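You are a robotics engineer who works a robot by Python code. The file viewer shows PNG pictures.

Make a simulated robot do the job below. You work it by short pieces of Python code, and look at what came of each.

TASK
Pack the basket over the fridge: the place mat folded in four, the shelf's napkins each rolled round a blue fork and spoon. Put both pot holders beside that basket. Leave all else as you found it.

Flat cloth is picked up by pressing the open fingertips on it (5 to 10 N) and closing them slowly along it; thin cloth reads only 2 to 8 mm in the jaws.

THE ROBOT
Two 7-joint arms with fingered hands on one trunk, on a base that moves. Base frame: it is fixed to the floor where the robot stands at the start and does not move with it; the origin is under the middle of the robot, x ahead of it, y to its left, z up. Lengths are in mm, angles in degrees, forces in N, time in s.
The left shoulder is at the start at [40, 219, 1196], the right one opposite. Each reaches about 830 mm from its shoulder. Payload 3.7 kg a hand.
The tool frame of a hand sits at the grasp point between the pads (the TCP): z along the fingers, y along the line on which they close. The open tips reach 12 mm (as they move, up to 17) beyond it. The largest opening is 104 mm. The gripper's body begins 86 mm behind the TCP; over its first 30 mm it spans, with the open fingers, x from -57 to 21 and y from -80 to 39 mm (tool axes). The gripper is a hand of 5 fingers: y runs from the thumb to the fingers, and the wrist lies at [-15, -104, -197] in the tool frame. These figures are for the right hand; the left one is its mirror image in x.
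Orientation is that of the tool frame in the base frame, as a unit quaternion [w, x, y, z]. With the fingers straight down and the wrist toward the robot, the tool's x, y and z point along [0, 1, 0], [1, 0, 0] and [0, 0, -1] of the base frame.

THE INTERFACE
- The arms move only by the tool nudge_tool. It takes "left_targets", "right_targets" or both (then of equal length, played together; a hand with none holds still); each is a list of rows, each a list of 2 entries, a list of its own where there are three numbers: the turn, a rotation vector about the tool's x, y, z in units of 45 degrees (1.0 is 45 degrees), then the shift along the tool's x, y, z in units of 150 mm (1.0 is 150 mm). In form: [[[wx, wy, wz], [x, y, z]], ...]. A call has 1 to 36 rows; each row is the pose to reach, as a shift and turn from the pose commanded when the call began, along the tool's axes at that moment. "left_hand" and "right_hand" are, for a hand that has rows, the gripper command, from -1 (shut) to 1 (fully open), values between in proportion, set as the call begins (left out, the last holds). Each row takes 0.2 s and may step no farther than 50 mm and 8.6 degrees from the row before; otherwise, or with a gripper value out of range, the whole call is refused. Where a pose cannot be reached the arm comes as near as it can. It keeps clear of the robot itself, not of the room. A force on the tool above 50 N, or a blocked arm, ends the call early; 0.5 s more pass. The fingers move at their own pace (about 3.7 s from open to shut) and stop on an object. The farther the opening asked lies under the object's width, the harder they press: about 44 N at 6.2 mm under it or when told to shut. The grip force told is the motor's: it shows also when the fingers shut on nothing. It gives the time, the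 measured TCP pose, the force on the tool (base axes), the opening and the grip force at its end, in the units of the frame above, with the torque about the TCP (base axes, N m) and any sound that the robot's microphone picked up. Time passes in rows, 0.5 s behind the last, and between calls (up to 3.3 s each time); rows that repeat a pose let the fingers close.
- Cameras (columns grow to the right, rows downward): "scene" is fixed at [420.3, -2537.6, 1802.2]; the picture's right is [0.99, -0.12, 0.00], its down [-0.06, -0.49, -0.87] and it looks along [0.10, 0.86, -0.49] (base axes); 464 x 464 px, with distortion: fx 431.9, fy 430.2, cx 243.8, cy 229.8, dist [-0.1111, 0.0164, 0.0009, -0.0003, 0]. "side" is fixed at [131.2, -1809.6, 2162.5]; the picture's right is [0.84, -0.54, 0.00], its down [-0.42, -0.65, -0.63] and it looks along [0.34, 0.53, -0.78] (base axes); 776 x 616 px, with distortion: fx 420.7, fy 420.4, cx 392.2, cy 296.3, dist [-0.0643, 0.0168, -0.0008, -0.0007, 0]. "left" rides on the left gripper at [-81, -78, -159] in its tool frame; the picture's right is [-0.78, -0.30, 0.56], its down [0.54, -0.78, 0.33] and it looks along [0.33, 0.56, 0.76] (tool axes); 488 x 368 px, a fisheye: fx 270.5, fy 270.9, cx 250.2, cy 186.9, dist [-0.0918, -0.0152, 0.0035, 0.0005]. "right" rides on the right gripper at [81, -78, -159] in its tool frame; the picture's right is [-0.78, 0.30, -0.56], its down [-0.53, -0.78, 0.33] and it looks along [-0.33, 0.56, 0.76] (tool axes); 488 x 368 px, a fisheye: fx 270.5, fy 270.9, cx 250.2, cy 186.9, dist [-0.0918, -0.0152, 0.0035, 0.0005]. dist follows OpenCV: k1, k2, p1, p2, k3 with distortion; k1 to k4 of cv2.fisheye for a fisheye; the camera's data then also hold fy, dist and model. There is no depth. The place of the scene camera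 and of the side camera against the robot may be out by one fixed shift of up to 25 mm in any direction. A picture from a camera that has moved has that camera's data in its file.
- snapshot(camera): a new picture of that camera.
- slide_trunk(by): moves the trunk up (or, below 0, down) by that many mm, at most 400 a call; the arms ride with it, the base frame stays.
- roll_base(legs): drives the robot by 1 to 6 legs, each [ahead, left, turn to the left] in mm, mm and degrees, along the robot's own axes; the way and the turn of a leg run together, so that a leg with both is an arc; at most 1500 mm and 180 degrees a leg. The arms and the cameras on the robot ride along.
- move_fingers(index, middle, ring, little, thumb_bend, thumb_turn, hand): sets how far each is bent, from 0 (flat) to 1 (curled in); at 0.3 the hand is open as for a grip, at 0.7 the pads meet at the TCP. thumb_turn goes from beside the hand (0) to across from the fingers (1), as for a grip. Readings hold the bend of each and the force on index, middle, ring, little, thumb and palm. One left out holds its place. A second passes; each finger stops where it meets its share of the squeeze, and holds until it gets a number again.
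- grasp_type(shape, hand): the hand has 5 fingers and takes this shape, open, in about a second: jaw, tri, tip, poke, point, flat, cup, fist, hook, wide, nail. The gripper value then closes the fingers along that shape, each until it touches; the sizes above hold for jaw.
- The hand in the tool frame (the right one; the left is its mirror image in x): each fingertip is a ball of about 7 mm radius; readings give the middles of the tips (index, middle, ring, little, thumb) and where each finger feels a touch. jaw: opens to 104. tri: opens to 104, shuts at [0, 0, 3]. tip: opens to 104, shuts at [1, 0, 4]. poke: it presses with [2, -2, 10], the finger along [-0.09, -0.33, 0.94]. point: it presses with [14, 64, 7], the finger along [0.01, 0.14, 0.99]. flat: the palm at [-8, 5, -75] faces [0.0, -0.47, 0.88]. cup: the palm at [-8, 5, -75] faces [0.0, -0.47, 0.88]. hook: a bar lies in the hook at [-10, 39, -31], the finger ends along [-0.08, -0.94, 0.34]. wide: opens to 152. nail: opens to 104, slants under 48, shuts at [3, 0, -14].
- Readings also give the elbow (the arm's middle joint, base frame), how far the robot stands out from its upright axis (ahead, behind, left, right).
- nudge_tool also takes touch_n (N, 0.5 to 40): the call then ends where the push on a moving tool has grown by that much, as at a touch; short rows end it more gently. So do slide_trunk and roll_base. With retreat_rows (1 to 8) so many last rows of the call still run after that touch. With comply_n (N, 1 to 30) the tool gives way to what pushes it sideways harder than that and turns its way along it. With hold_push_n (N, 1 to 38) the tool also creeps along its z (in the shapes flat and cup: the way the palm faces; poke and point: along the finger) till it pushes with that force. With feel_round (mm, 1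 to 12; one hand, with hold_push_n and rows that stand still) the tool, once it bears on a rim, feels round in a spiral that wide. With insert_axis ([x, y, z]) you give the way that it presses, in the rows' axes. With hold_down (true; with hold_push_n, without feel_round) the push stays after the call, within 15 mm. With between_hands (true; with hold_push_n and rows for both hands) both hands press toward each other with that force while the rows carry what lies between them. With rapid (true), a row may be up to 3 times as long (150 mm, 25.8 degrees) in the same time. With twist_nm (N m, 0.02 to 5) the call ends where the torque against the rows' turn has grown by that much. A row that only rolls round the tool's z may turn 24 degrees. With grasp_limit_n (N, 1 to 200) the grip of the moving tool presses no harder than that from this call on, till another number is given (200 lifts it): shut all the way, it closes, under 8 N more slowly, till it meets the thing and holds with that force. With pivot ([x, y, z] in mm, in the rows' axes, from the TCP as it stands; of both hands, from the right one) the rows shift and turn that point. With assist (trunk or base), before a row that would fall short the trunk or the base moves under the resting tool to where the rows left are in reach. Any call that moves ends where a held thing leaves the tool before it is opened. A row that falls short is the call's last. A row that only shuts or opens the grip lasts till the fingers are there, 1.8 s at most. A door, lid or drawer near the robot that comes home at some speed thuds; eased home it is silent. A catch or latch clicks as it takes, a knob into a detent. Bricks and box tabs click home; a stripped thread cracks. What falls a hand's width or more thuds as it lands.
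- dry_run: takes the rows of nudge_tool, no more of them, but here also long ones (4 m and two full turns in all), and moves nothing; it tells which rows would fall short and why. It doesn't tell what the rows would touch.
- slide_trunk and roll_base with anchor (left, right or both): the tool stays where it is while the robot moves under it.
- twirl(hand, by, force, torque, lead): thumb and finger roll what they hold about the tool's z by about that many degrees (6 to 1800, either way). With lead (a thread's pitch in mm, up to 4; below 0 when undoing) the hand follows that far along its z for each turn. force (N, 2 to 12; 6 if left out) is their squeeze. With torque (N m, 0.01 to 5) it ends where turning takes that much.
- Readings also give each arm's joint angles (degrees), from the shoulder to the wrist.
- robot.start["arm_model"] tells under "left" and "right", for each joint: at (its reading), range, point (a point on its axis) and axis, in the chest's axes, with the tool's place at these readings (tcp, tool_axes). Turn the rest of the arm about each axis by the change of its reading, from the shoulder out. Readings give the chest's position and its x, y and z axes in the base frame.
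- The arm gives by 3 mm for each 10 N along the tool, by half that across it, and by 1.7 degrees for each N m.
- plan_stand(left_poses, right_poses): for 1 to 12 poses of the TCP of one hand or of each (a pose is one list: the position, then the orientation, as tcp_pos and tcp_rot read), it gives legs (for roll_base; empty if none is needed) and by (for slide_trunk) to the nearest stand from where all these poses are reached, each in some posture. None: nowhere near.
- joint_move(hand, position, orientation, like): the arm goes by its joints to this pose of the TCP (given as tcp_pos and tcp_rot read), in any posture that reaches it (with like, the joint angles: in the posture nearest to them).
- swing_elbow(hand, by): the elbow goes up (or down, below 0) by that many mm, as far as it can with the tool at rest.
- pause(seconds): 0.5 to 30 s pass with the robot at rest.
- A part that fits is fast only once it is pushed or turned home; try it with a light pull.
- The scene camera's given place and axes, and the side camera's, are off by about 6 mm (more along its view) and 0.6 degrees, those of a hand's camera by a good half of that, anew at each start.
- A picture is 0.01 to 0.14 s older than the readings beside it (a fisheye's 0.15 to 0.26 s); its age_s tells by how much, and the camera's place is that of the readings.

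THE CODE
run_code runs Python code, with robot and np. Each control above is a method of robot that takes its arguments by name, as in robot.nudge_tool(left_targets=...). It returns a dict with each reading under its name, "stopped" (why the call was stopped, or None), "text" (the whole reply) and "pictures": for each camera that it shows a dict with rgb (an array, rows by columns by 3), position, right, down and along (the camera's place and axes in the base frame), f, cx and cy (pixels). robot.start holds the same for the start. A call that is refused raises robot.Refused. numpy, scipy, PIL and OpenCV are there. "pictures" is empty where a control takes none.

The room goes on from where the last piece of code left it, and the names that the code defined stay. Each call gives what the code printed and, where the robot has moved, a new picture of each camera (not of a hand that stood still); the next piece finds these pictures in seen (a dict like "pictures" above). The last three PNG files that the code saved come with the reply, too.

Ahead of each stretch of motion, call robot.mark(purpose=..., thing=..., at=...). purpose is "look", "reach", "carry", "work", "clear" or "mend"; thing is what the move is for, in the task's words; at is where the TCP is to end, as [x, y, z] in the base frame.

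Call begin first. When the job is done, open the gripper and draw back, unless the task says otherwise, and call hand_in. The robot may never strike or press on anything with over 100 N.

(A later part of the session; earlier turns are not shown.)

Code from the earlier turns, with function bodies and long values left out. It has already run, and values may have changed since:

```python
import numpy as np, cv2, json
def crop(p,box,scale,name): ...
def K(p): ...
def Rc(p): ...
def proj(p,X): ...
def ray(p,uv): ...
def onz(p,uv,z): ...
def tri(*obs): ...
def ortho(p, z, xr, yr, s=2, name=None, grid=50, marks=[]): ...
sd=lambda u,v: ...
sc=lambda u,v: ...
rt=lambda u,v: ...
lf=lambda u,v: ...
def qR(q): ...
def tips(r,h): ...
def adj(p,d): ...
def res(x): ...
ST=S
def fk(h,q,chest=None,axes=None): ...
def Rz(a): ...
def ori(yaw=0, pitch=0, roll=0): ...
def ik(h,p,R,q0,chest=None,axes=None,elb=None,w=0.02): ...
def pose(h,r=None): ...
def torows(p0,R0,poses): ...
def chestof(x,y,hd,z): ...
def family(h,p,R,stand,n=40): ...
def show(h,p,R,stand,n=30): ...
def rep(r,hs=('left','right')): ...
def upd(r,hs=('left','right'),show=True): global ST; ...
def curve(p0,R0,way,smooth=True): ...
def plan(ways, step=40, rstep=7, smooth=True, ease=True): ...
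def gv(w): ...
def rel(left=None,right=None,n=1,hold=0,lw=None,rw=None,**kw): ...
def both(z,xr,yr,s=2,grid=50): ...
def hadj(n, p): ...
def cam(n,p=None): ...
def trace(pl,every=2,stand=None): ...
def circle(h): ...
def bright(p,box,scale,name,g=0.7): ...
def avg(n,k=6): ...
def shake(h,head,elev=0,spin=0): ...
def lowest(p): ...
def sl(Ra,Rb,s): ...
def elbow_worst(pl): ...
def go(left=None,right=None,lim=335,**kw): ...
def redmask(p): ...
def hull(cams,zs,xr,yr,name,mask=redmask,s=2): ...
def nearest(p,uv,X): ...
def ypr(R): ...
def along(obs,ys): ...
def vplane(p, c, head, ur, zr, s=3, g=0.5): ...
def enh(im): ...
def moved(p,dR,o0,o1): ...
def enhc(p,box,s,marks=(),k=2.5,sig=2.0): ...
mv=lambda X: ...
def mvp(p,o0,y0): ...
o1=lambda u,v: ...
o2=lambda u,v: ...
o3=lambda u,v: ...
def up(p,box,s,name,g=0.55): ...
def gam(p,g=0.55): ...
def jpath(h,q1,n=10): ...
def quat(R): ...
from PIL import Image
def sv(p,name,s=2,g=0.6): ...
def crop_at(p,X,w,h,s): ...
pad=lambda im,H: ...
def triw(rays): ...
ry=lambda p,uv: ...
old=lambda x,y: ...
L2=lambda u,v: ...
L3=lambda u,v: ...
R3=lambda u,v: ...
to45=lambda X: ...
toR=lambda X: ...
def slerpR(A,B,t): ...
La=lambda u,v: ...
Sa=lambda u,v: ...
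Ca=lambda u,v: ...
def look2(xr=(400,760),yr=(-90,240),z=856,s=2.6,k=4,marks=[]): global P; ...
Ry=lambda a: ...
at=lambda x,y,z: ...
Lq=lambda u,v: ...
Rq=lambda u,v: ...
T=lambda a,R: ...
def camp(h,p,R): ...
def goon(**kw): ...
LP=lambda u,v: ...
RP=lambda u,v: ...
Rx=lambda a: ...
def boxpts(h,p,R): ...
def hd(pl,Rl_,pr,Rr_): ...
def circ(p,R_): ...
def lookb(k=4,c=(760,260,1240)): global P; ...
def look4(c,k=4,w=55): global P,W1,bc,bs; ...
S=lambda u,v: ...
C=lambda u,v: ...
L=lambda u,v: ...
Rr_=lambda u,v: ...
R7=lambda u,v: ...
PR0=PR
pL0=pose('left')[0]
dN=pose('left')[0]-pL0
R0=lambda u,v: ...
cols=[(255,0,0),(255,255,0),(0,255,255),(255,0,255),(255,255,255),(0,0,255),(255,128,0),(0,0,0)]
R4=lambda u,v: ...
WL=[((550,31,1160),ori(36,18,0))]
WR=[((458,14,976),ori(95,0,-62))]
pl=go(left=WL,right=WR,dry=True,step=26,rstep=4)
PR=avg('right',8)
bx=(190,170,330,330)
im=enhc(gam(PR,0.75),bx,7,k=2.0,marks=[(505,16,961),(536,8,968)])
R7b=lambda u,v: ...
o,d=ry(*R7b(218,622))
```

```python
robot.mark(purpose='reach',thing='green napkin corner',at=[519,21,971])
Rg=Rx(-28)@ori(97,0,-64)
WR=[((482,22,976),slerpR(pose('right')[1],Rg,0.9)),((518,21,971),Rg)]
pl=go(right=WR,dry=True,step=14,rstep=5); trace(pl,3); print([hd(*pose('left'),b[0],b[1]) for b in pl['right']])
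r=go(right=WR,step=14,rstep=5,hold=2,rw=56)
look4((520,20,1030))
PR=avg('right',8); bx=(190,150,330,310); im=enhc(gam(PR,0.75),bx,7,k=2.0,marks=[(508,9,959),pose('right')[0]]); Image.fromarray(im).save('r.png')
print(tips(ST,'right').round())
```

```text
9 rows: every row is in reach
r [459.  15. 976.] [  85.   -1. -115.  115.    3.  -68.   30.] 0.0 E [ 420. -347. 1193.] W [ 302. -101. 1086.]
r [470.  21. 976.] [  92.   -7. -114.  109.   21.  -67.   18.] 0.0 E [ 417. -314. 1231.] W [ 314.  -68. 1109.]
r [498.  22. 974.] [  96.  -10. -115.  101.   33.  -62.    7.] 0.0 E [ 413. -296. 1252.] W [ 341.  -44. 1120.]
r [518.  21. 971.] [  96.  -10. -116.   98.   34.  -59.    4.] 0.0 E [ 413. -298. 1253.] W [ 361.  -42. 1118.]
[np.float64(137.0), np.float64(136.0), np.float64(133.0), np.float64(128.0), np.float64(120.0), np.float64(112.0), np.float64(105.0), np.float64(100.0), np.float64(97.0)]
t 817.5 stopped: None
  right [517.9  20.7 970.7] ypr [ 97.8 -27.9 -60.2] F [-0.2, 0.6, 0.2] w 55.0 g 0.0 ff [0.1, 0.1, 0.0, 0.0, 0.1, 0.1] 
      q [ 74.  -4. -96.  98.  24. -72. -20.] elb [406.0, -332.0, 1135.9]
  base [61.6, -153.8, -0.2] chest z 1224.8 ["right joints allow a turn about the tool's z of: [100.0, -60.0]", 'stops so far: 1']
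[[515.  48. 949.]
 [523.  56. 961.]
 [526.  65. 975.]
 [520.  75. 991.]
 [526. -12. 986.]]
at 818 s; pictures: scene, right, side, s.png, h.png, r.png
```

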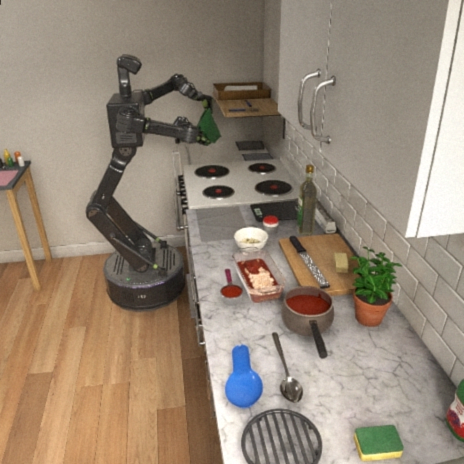

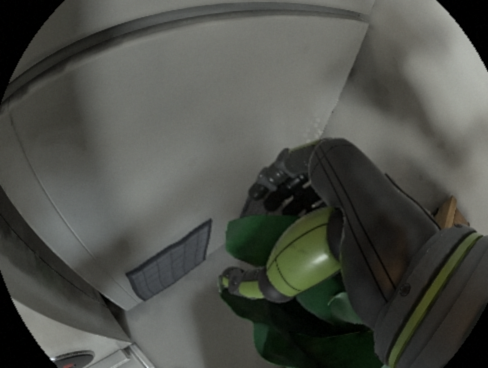

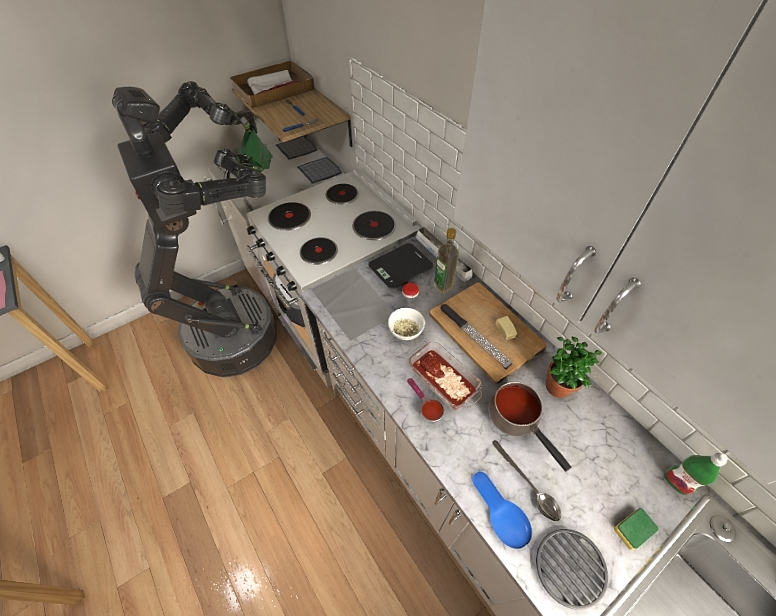

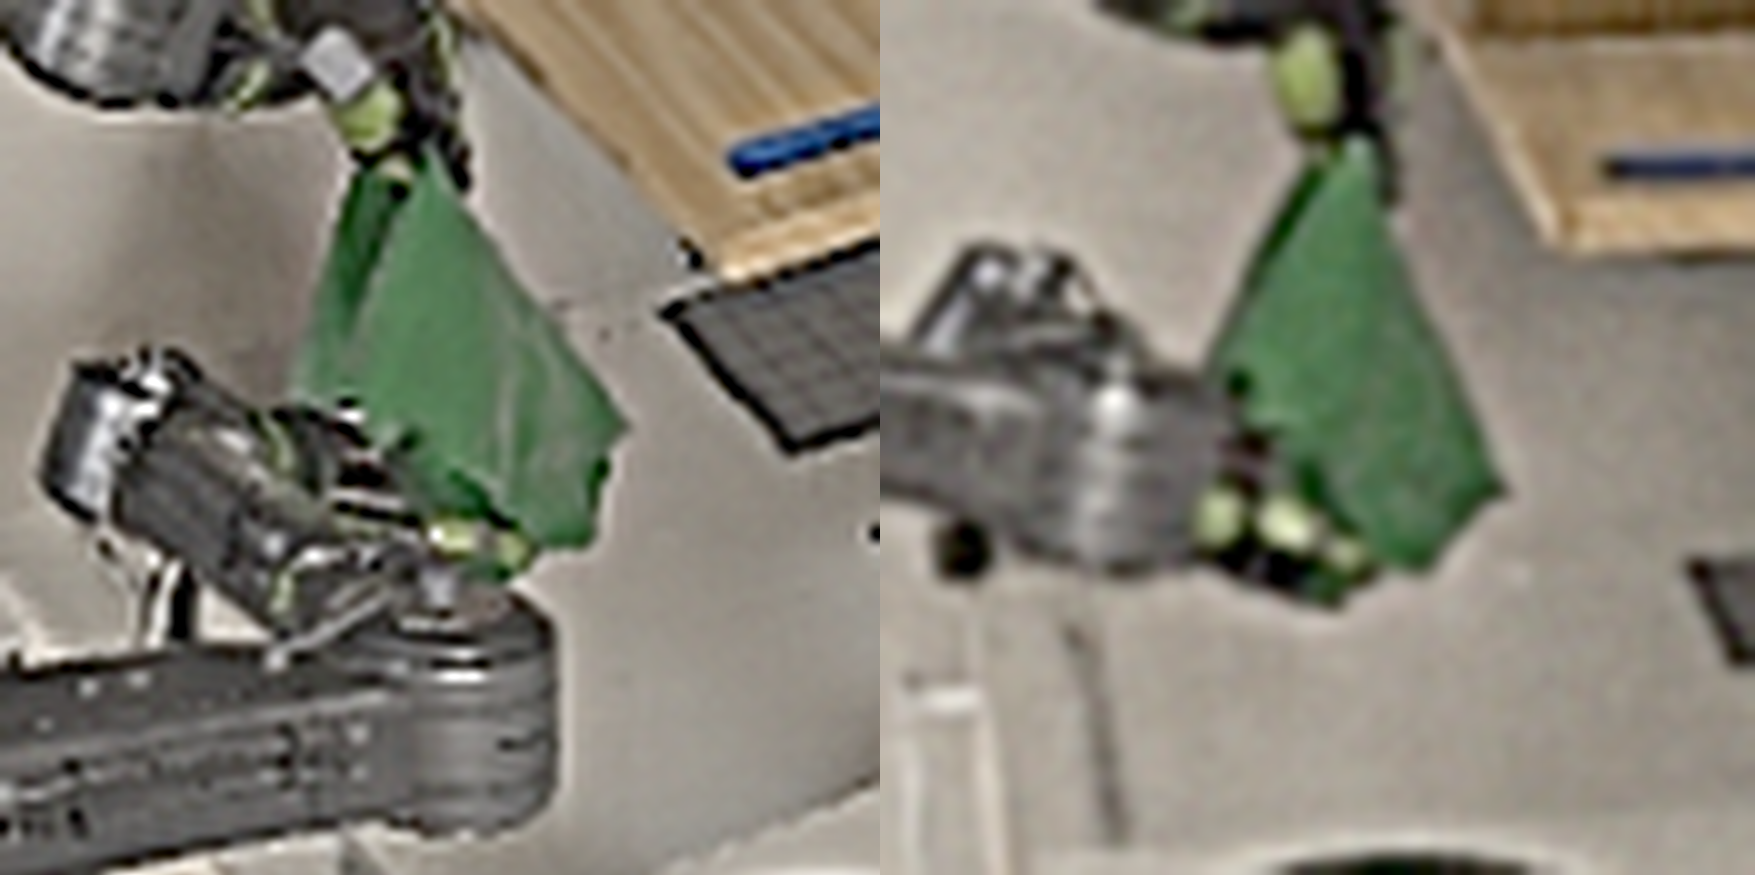

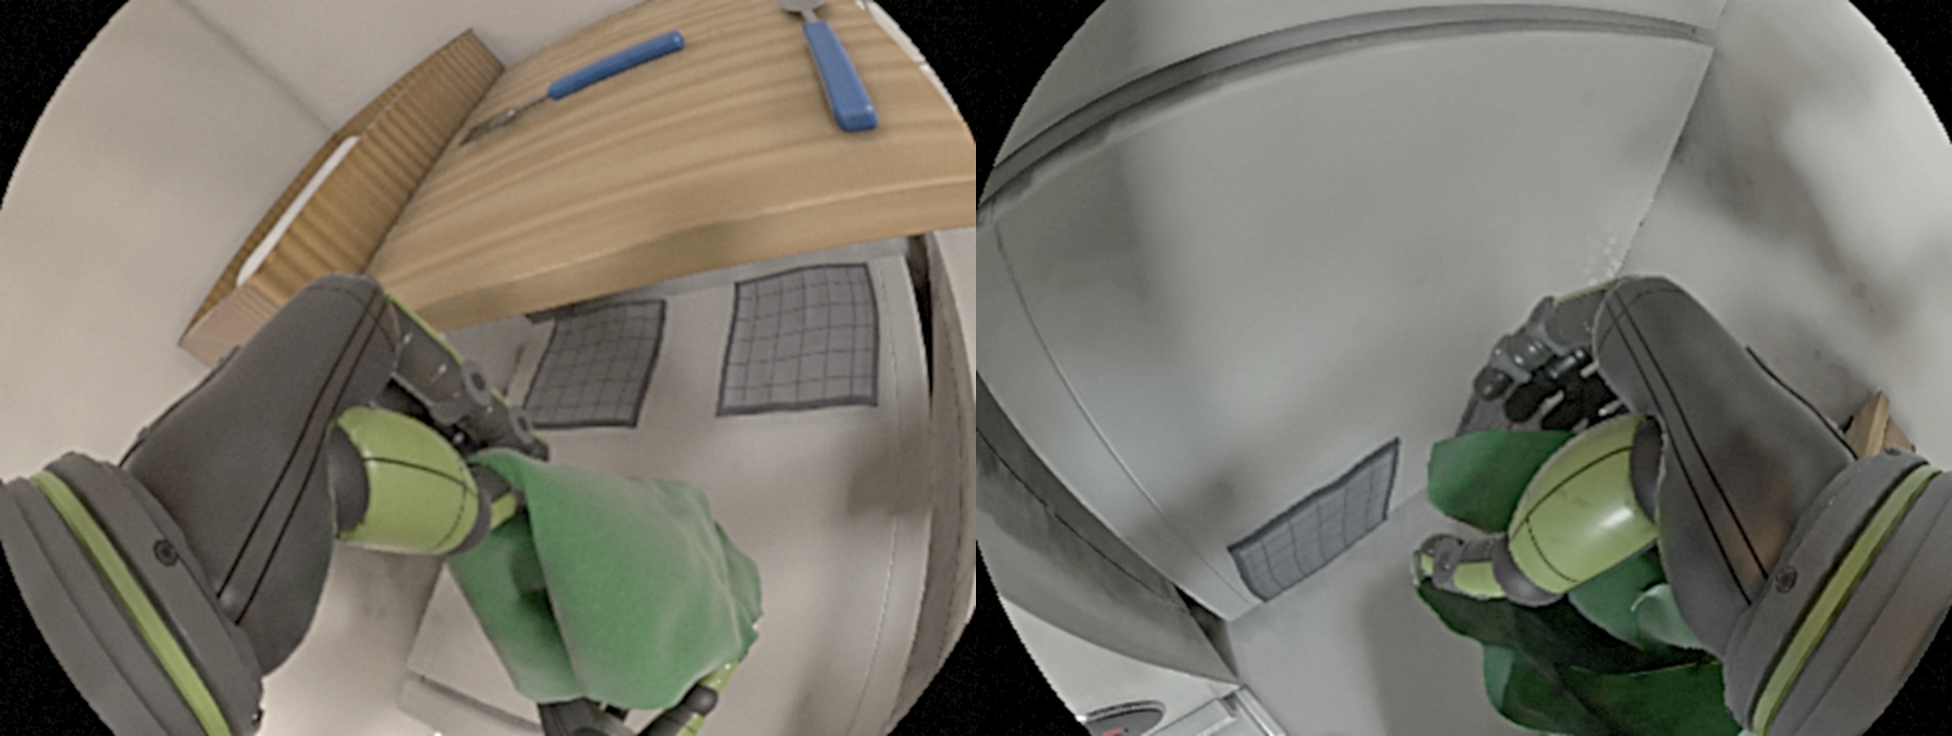

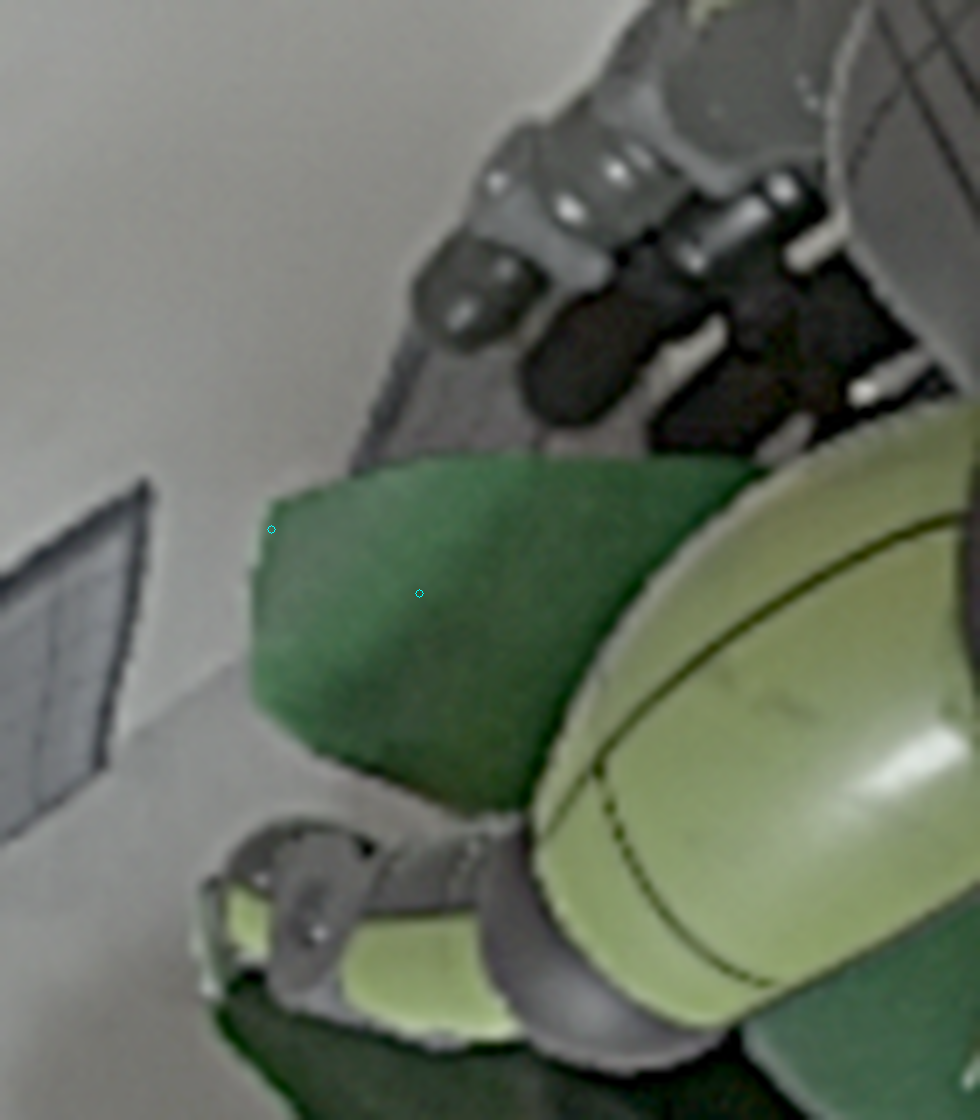

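```python
r=rel(right=(0,0,0),hold=8,rw=0,grasp_limit_n=200)
print(r['right_fingertips'])
look4((520,20,1030))
PR=avg('right',8); bx=(190,150,330,310); im=enhc(gam(PR,0.75),bx,7,k=2.0,marks=[pose('right')[0]]); Image.fromarray(im).save('r.png')
```

```text
t 822.1 stopped: None
  right [517.8  20.7 970.7] ypr [ 97.7 -27.9 -60.4] F [-0.1, 0.4, 0.0] w 0.0 g 43.7 ff [0.1, 0.0, 0.0, 0.0, 0.0, 0.1] 
      q [ 74.  -4. -96.  98.  24. -72. -20.] elb [406.0, -332.0, 1135.9]
  base [61.6, -153.8, -0.2] chest z 1224.8 ["right joints allow a turn about the tool's z of: [100.0, -60.0]", 'stops so far: 1']
[[6.8, 6.7, 5.6], [-11.2, -3.0, 2.7], [-27.7, 0.4, 0.1], [-42.7, 2.2, -12.4], [0.9, 0.1, 2.5]]
at 822 s; pictures: scene, right, side, s.png, h.png, r.png
```

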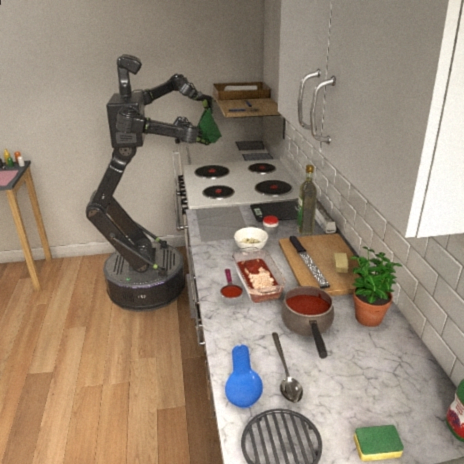

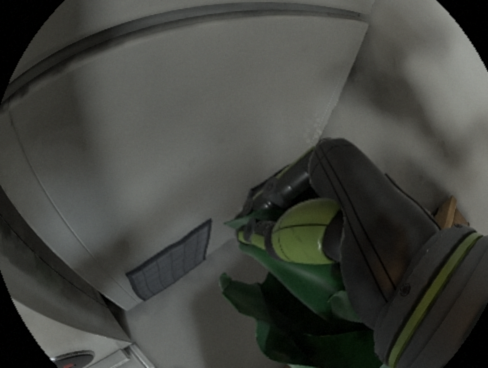

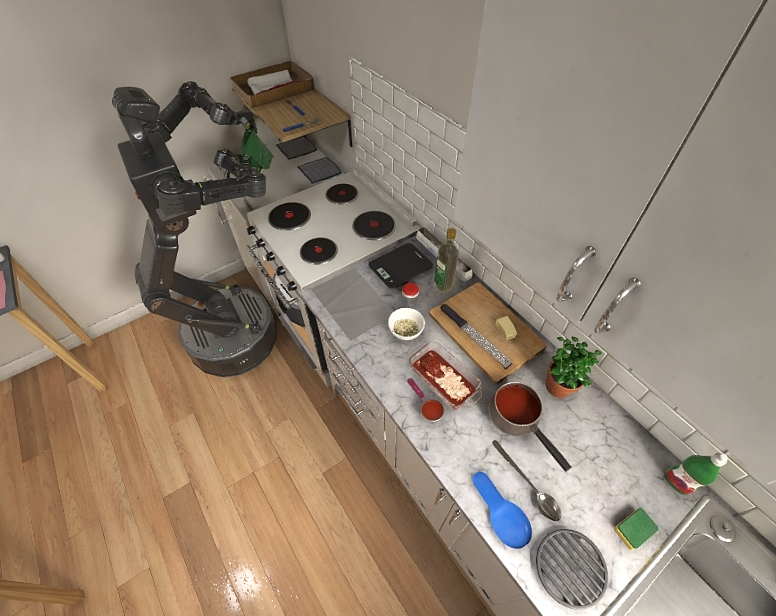

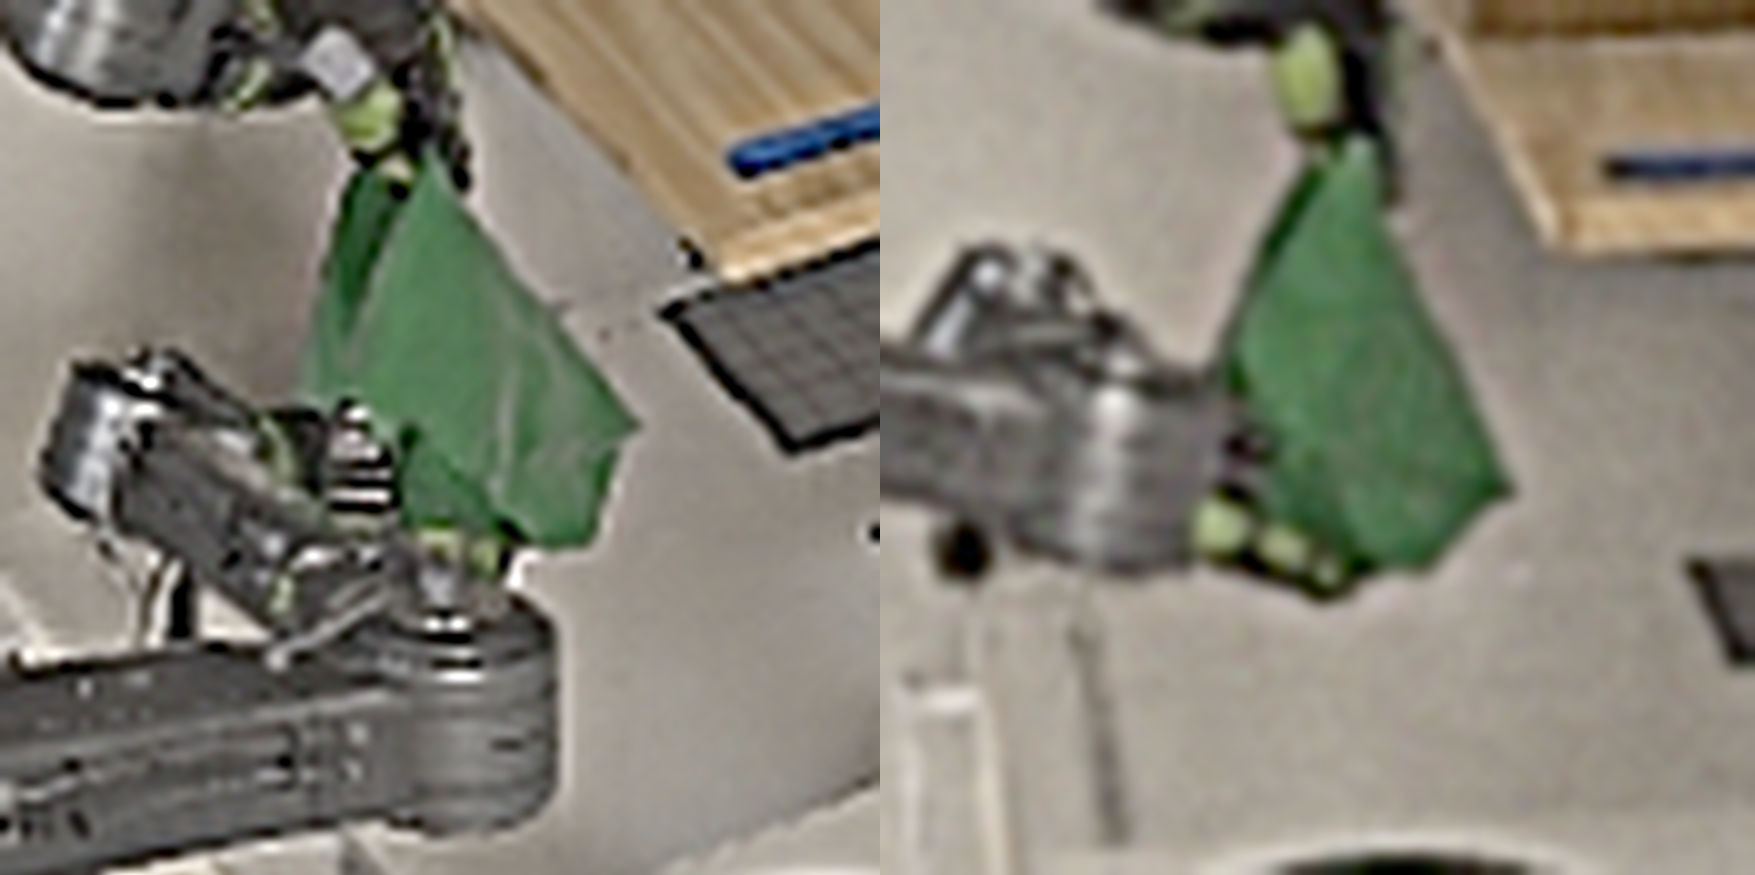

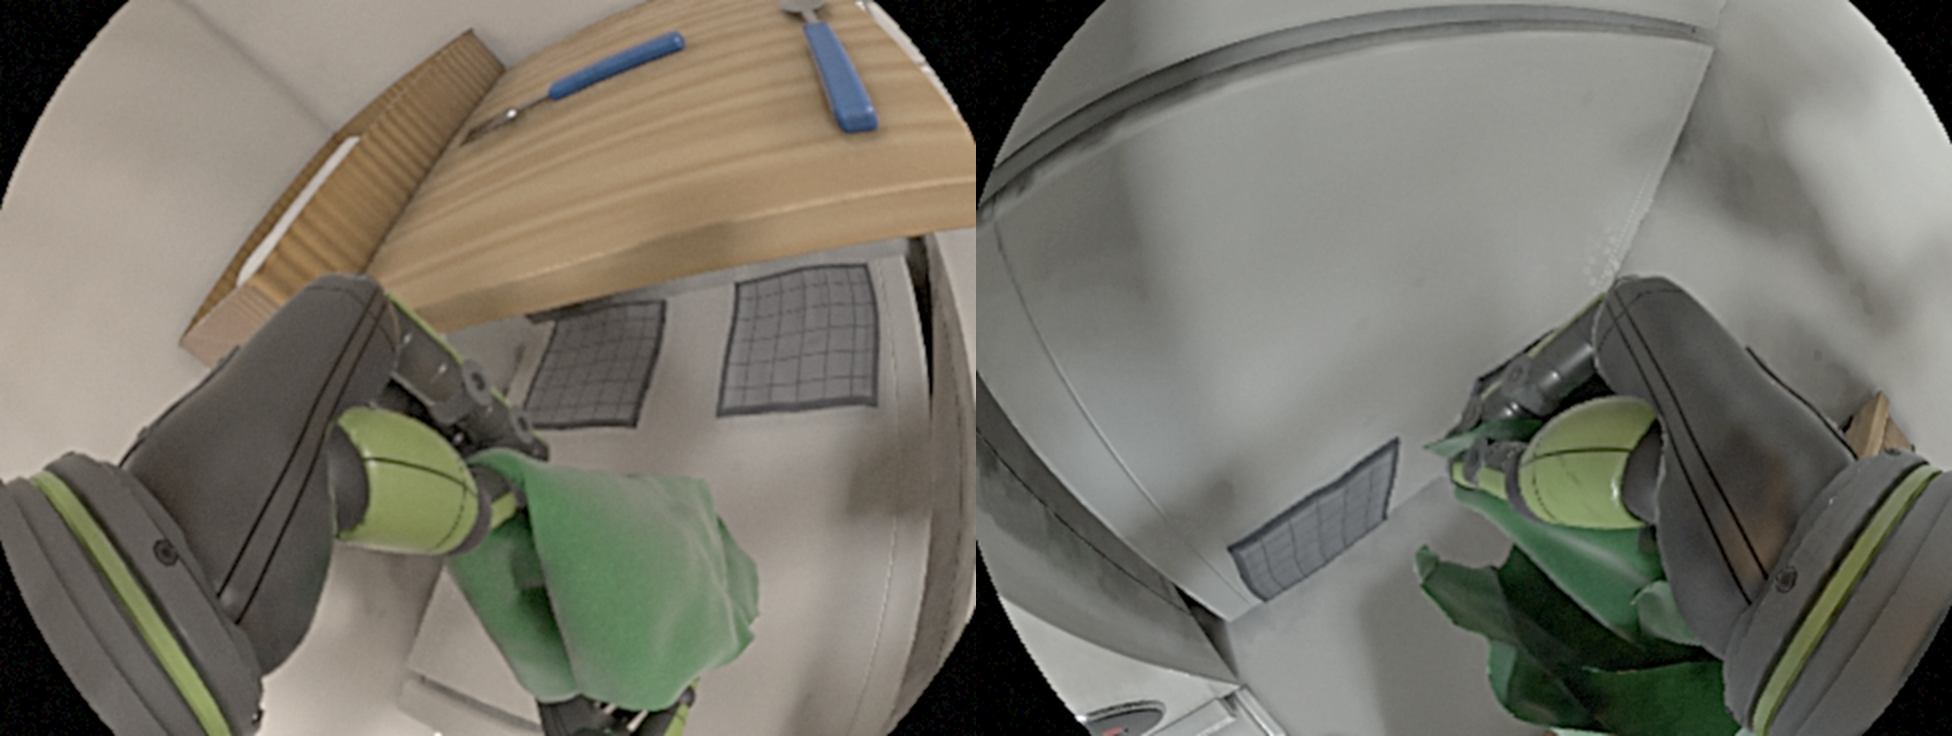

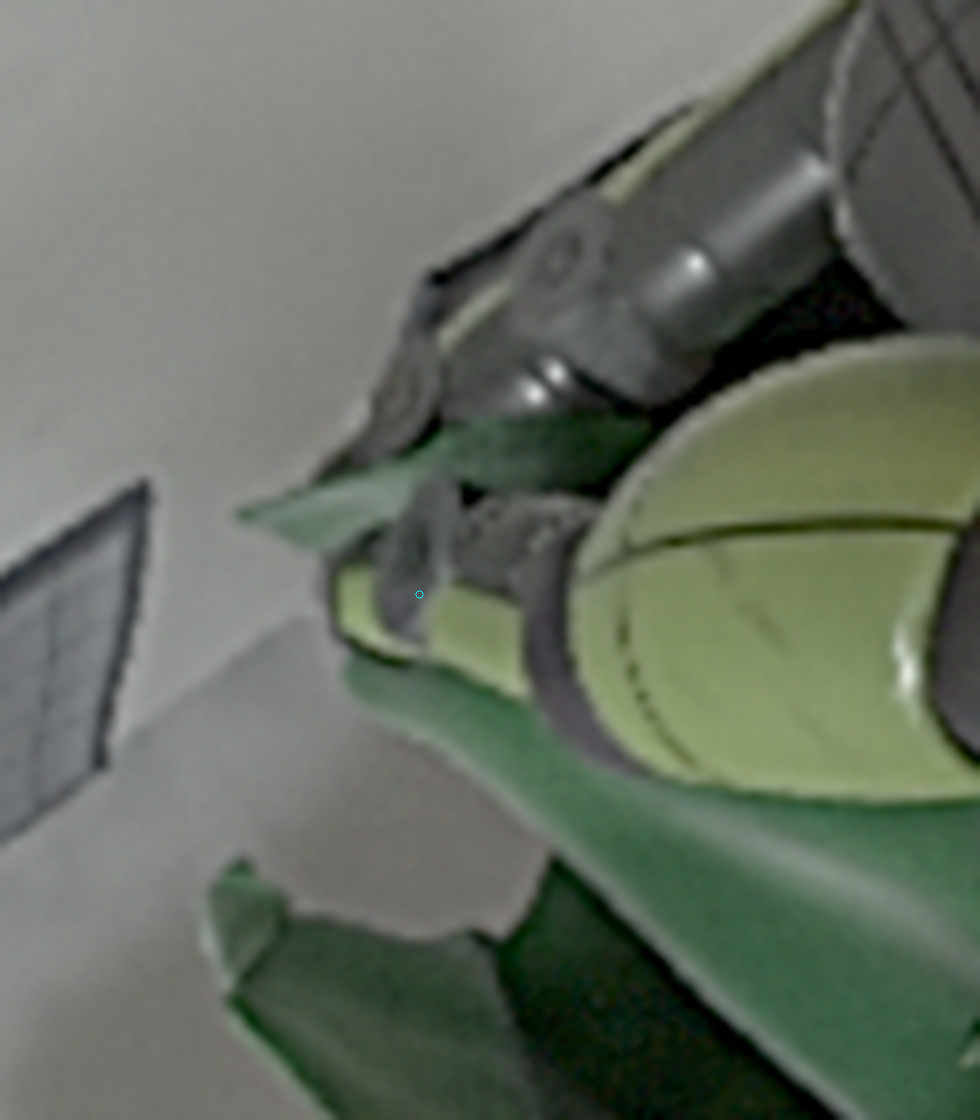

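```python
Rr1=ori(75,22,-22)
for yl,pit,x0 in [(25,12,515),(15,12,520),(30,20,520)]:
    WL=[((535,75,1125),ori(30,15,0)),((x0,100,1075),ori(yl,pit,0)),((x0+70,100,985),ori(yl-5,pit+5,0)),((665,100,885),ori(10,25,0))]
    WR=[((508,-50,1010),slerpR(pose('right')[1],Rr1,0.6)),((x0-5,-88,1070),Rr1),((x0+65,-88,985),Rr1),((660,-88,888),ori(70,22,-25))]
    pl=go(left=WL,right=WR,dry=True,step=26,rstep=6)
    print([int(hd(a[0],a[1],b[0],b[1])) for a,b in zip(pl['left'],pl['right'])])
    print([circ(*a) for a in pl['left']]); print([int(np.linalg.norm(a[0]-b[0])) for a,b in zip(pl['left'],pl['right'])])
trace(pl,3)
```

```text
21 rows: every row is in reach
[98, 97, 93, 80, 68, 52, 49, 59, 47, 37, 37, 31, 31, 31, 30, 29, 29, 32, 37, 43, 46]
[(243, 338), (253, 333), (262, 327), (271, 321), (280, 315), (288, 309), (297, 302), (307, 295), (317, 286), (325, 279), (329, 276), (329, 282), (326, 297), (323, 312), (318, 329), (314, 347), (311, 364), (306, 383), (300, 403), (293, 425), (289, 436)]
[191, 187, 183, 179, 175, 172, 171, 172, 177, 184, 188, 188, 188, 188, 188, 188, 188, 188, 188, 188, 188]
21 rows: every row is in reach
[98, 97, 93, 80, 68, 52, 49, 62, 53, 46, 46, 41, 43, 45, 47, 48, 47, 46, 46, 46, 46]
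[(243, 338), (253, 333), (262, 327), (271, 321), (280, 315), (288, 309), (297, 302), (312, 293), (325, 284), (336, 278), (344, 276), (344, 281), (341, 295), (337, 312), (333, 329), (328, 347), (321, 365), (313, 384), (304, 404), (294, 425), (289, 436)]
[191, 188, 183, 179, 175, 172, 171, 172, 176, 184, 188, 188, 188, 188, 188, 188, 188, 188, 188, 188, 188]
21 rows: every row is in reach
[98, 97, 93, 80, 68, 52, 48, 56, 41, 22, 20, 16, 13, 12, 12, 14, 20, 27, 34, 42, 46]
[(243, 338), (253, 333), (262, 327), (271, 321), (280, 315), (288, 309), (296, 302), (302, 292), (309, 282), (314, 273), (315, 268), (316, 275), (313, 290), (310, 308), (306, 326), (303, 344), (302, 363), (300, 382), (297, 403), (292, 425), (289, 436)]
[191, 188, 183, 179, 175, 172, 171, 172, 176, 184, 188, 188, 188, 188, 188, 188, 188, 188, 188, 188, 188]
l [ 549.   35. 1159.] [ 108.   37.  -92.  121.   56. -113.  107.] 0.0 E [ 355.  243. 1307.] W [ 410.  -45. 1316.]
l [ 543.   56. 1145.] [ 107.   44.  -93.  124.   54. -109.  104.] 0.0 E [ 336.  271. 1296.] W [ 403.  -15. 1305.]
l [ 534.   76. 1123.] [ 106.   50.  -94.  129.   52. -104.  101.] 0.0 E [ 316.  296. 1282.] W [ 395.   13. 1286.]
l [ 522.   98. 1089.] [ 102.   55.  -99.  135.   42. -103.  105.] 0.0 E [ 300.  313. 1262.] W [ 373.   29. 1242.]
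l [ 547.  100. 1032.] [  94.   54. -106.  131.   26.  -97.  108.] 0.0 E [ 307.  310. 1235.] W [ 387.   34. 1175.]
l [596. 100. 977.] [  88.   50. -111.  119.   16.  -86.  109.] 0.0 E [ 321.  297. 1210.] W [ 427.   42. 1112.]
l [642. 100. 916.] [  83.   48. -114.  105.    7.  -67.  109.] 0.0 E [ 327.  289. 1188.] W [ 466.   70. 1051.]
l [665. 100. 885.] [  80.   46. -115.   97.    2.  -57.  111.] 0.0 E [ 333.  280. 1174.] W [ 487.   84. 1020.]
r [516.  14. 972.] [ 73.  -2. -95. 100.  24. -71. -19.] 0.0 E [ 407. -341. 1133.] W [ 363.  -51. 1121.]
r [510. -21. 987.] [ 70.   9. -87. 109.  29. -66. -13.] 0.0 E [ 403. -403. 1120.] W [ 380. -111. 1145.]
r [ 508.  -52. 1012.] [ 67.  19. -78. 115.  38. -60.  -8.] 0.0 E [ 389. -458. 1112.] W [ 401. -170. 1169.]
r [ 512.  -84. 1063.] [ 67.  28. -68. 118.  52. -54.  -4.] 0.0 E [ 374. -506. 1121.] W [ 424. -230. 1208.]
r [ 543.  -88. 1038.] [ 64.  29. -68. 110.  56. -45.  -9.] 0.0 E [ 365. -511. 1105.] W [ 461. -243. 1177.]
r [591. -88. 978.] [ 61.  26. -71.  97.  61. -36. -21.] 0.0 E [ 364. -497. 1089.] W [ 506. -242. 1116.]
r [637. -88. 918.] [ 58.  22. -74.  82.  63. -27. -30.] 0.0 E [ 365. -471. 1072.] W [ 540. -236. 1056.]
r [660. -88. 888.] [ 58.  18. -76.  73.  67. -22. -37.] 0.0 E [ 368. -453. 1066.] W [ 557. -232. 1025.]
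at 822 s; pictures: scene, side
```

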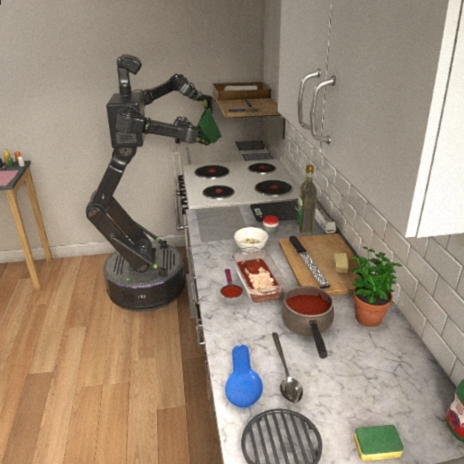

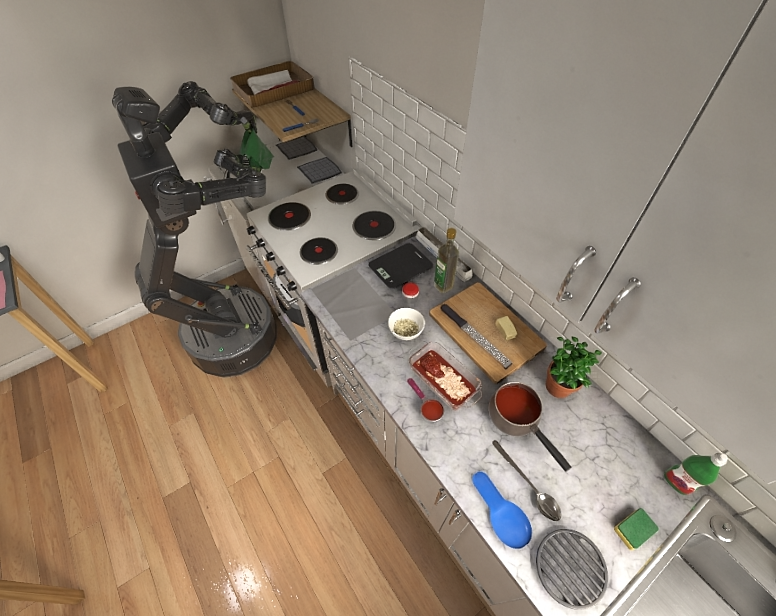

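```python
robot.mark(purpose='work',thing='green napkin',at=[505,-72,1030])
WL=[((540,55,1148),ori(30,15,0)),((528,88,1120),ori(22,13,0))]
WR=[((495,-22,985),slerpR(pose('right')[1],Rr1,0.45)),((503,-75,1030),Rr1)]
pl=go(left=WL,right=WR,dry=True,step=22,rstep=6)
print([int(hd(a[0],a[1],b[0],b[1])) for a,b in zip(pl['left'],pl['right'])])
print([circ(*a) for a in pl['left']]); print([int(np.linalg.norm(a[0]-b[0])) for a,b in zip(pl['left'],pl['right'])])
r=go(left=WL,right=WR,step=22,rstep=6,hold=3)
look4((520,20,1010))
```

```text
12 rows: every row is in reach
[99, 100, 100, 94, 86, 78, 68, 63, 73, 88, 90, 90]
[(242, 339), (250, 334), (258, 329), (265, 325), (273, 320), (281, 316), (288, 311), (296, 306), (304, 301), (311, 297), (318, 293), (322, 291)]
[192, 190, 189, 187, 186, 185, 183, 182, 182, 183, 185, 187]
t 825.2 stopped: None
  left [ 527.7   80.9 1118.8] ypr [21.9 13.  -0.9] F [2.5, -19.1, -3.2] w 0.0 g 43.7 ff [0.1, 0.1, 0.0, 0.1, 0.0, 0.0] 
      q [110.  57. -98. 132.  54. -93.  95.] elb [284.1, 319.0, 1287.1]
  right [ 498.9  -67.9 1033.5] ypr [ 85.6  19.7 -24.1] F [-2.6, 18.9, 3.7] w 0.0 g 44.0 ff [0.0, 0.0, 0.0, 0.0, 0.0, 0.1] 
      q [ 58.  26. -65. 118.  48. -52.  -5.] elb [359.0, -496.0, 1080.0]
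  base [61.6, -153.8, -0.2] chest z 1225.2 ["left joints allow a turn about the tool's z of: [250.0, -80.0]", "right joints allow a turn about the tool's z of: [90.0, -210.0]", 'stops so far: 1']
at 826 s; pictures: scene, right, left, side, s.png, h.png
```

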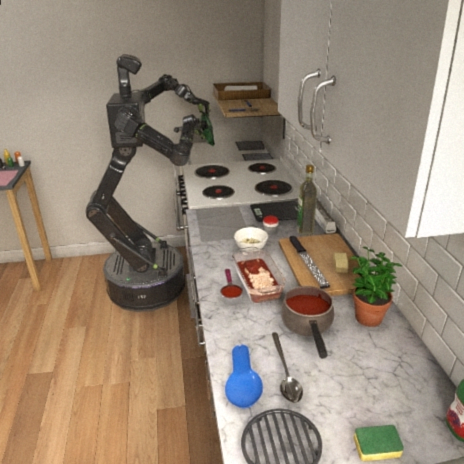

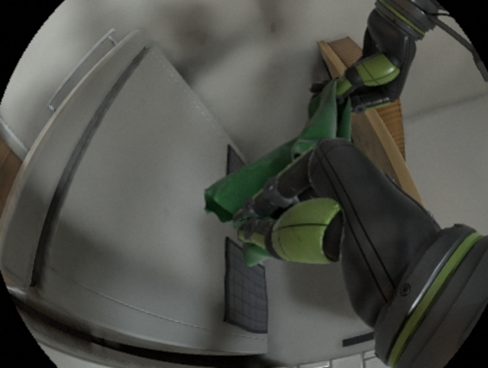

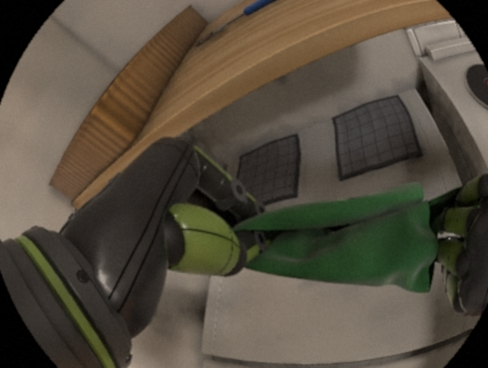

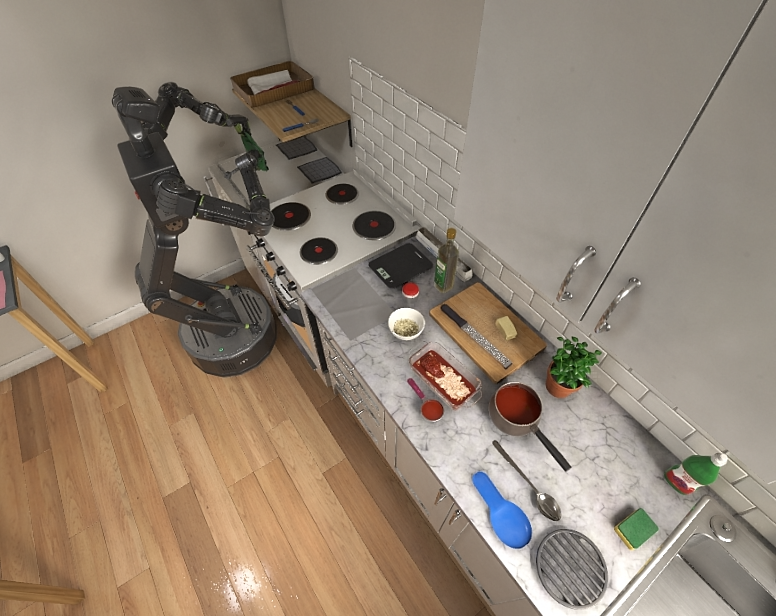

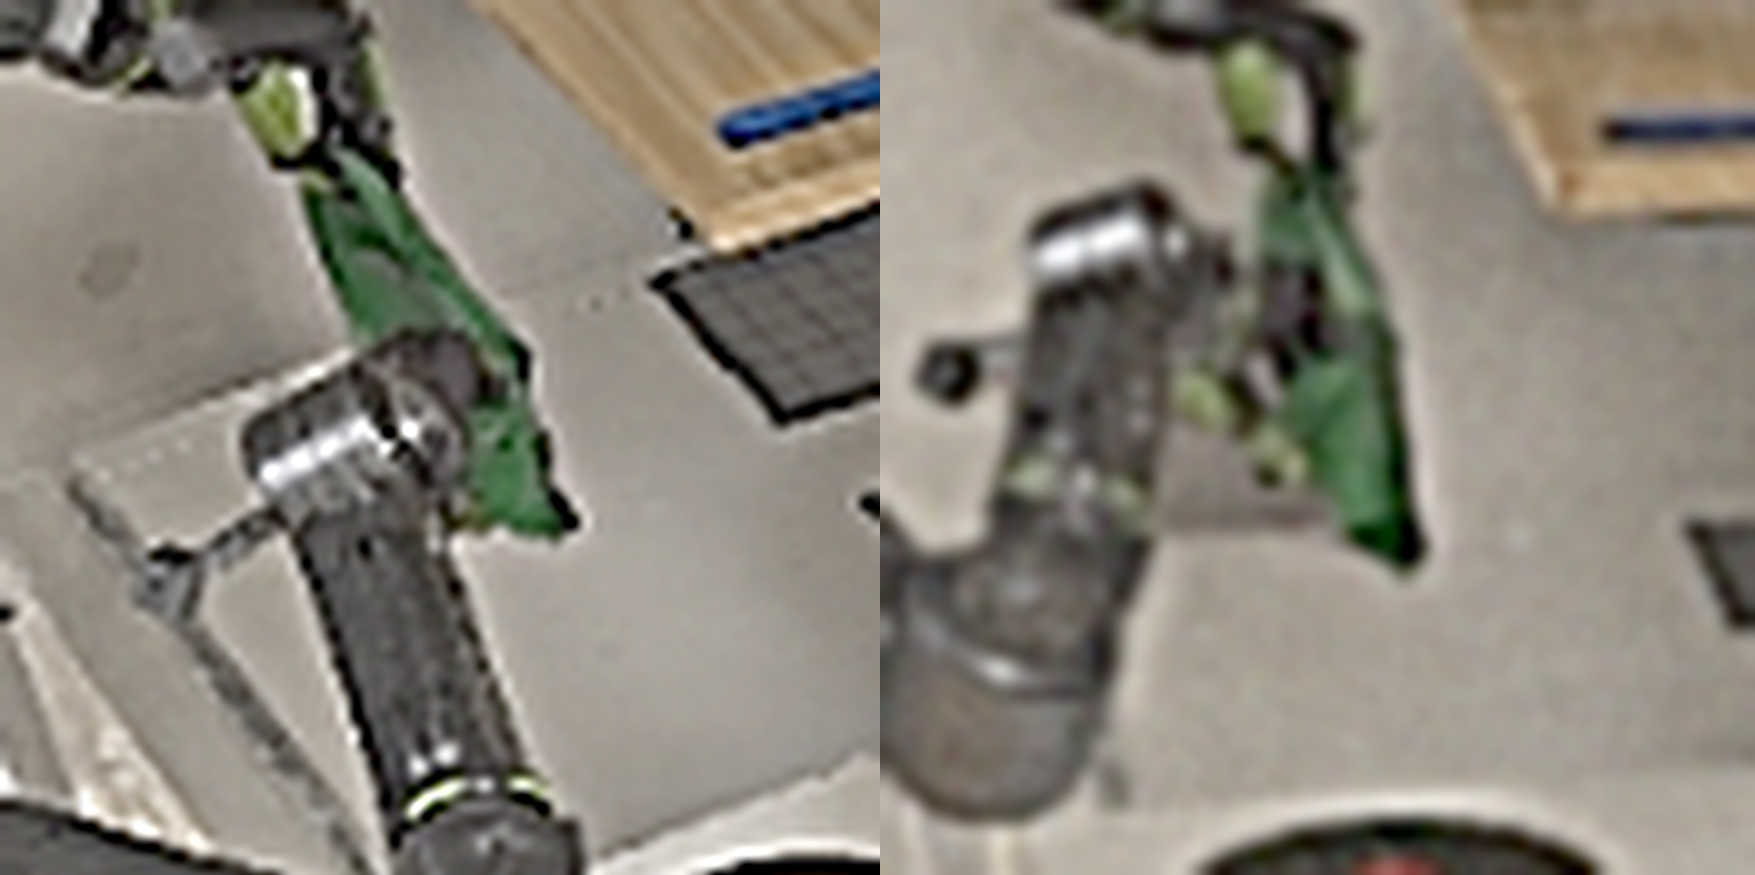

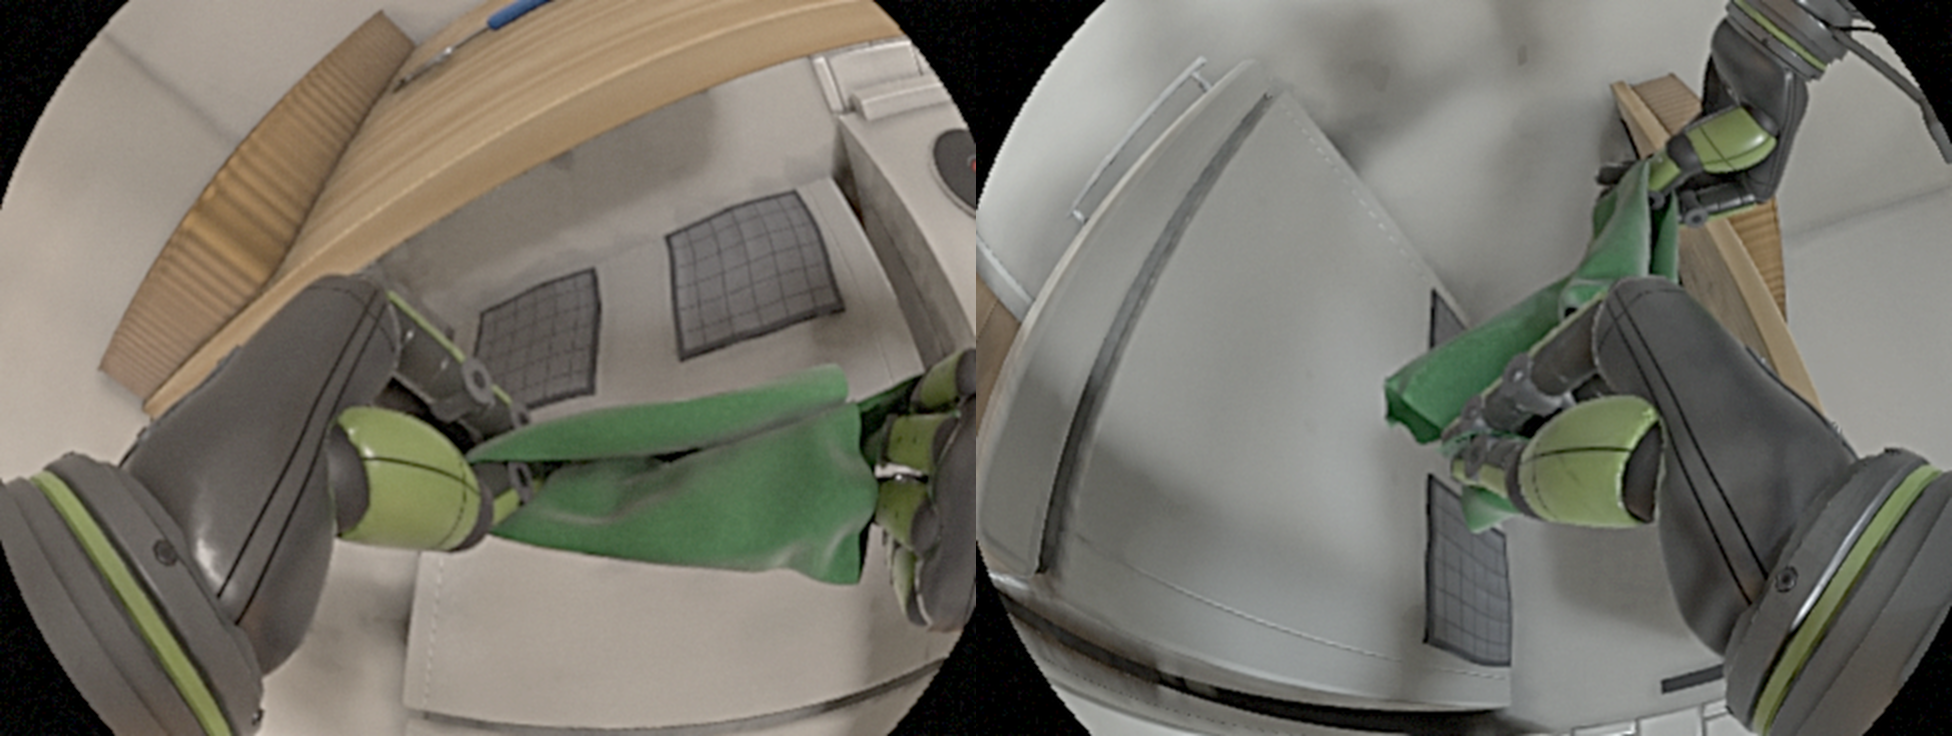

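```python
robot.mark(purpose='mend',thing='green napkin',at=[528,62,1090])
r=go(left=[((528,66,1092),ori(15,13,0))],step=14,hold=3)
print(ST['right_contact_force'],pose('right')[0])
look4((520,20,1010))
PR=avg('right',8); bx=(180,60,380,290); im=enhc(gam(PR,0.7),bx,5,k=2.0); Image.fromarray(im).save('r.png')
```

```text
t 827.2 stopped: None
  left [ 528.3   69.3 1093.4] ypr [15.2 13.1  0.2] F [1.3, -9.8, 0.4] w 0.0 g 44.1 ff [0.1, 0.1, 0.0, 0.0, 0.0, 0.0] 
      q [106.  57. -99. 133.  49. -88.  92.] elb [284.1, 321.1, 1274.1]
  base [61.6, -153.8, -0.2] chest z 1225.2 ["left joints allow a turn about the tool's z of: [250.0, -100.0]", 'stops so far: 1']
[-1.8, 9.9, 0.4] [ 501.   -71.6 1031.1]
at 829 s; pictures: scene, right, left, side, s.png, h.png, r.png
```

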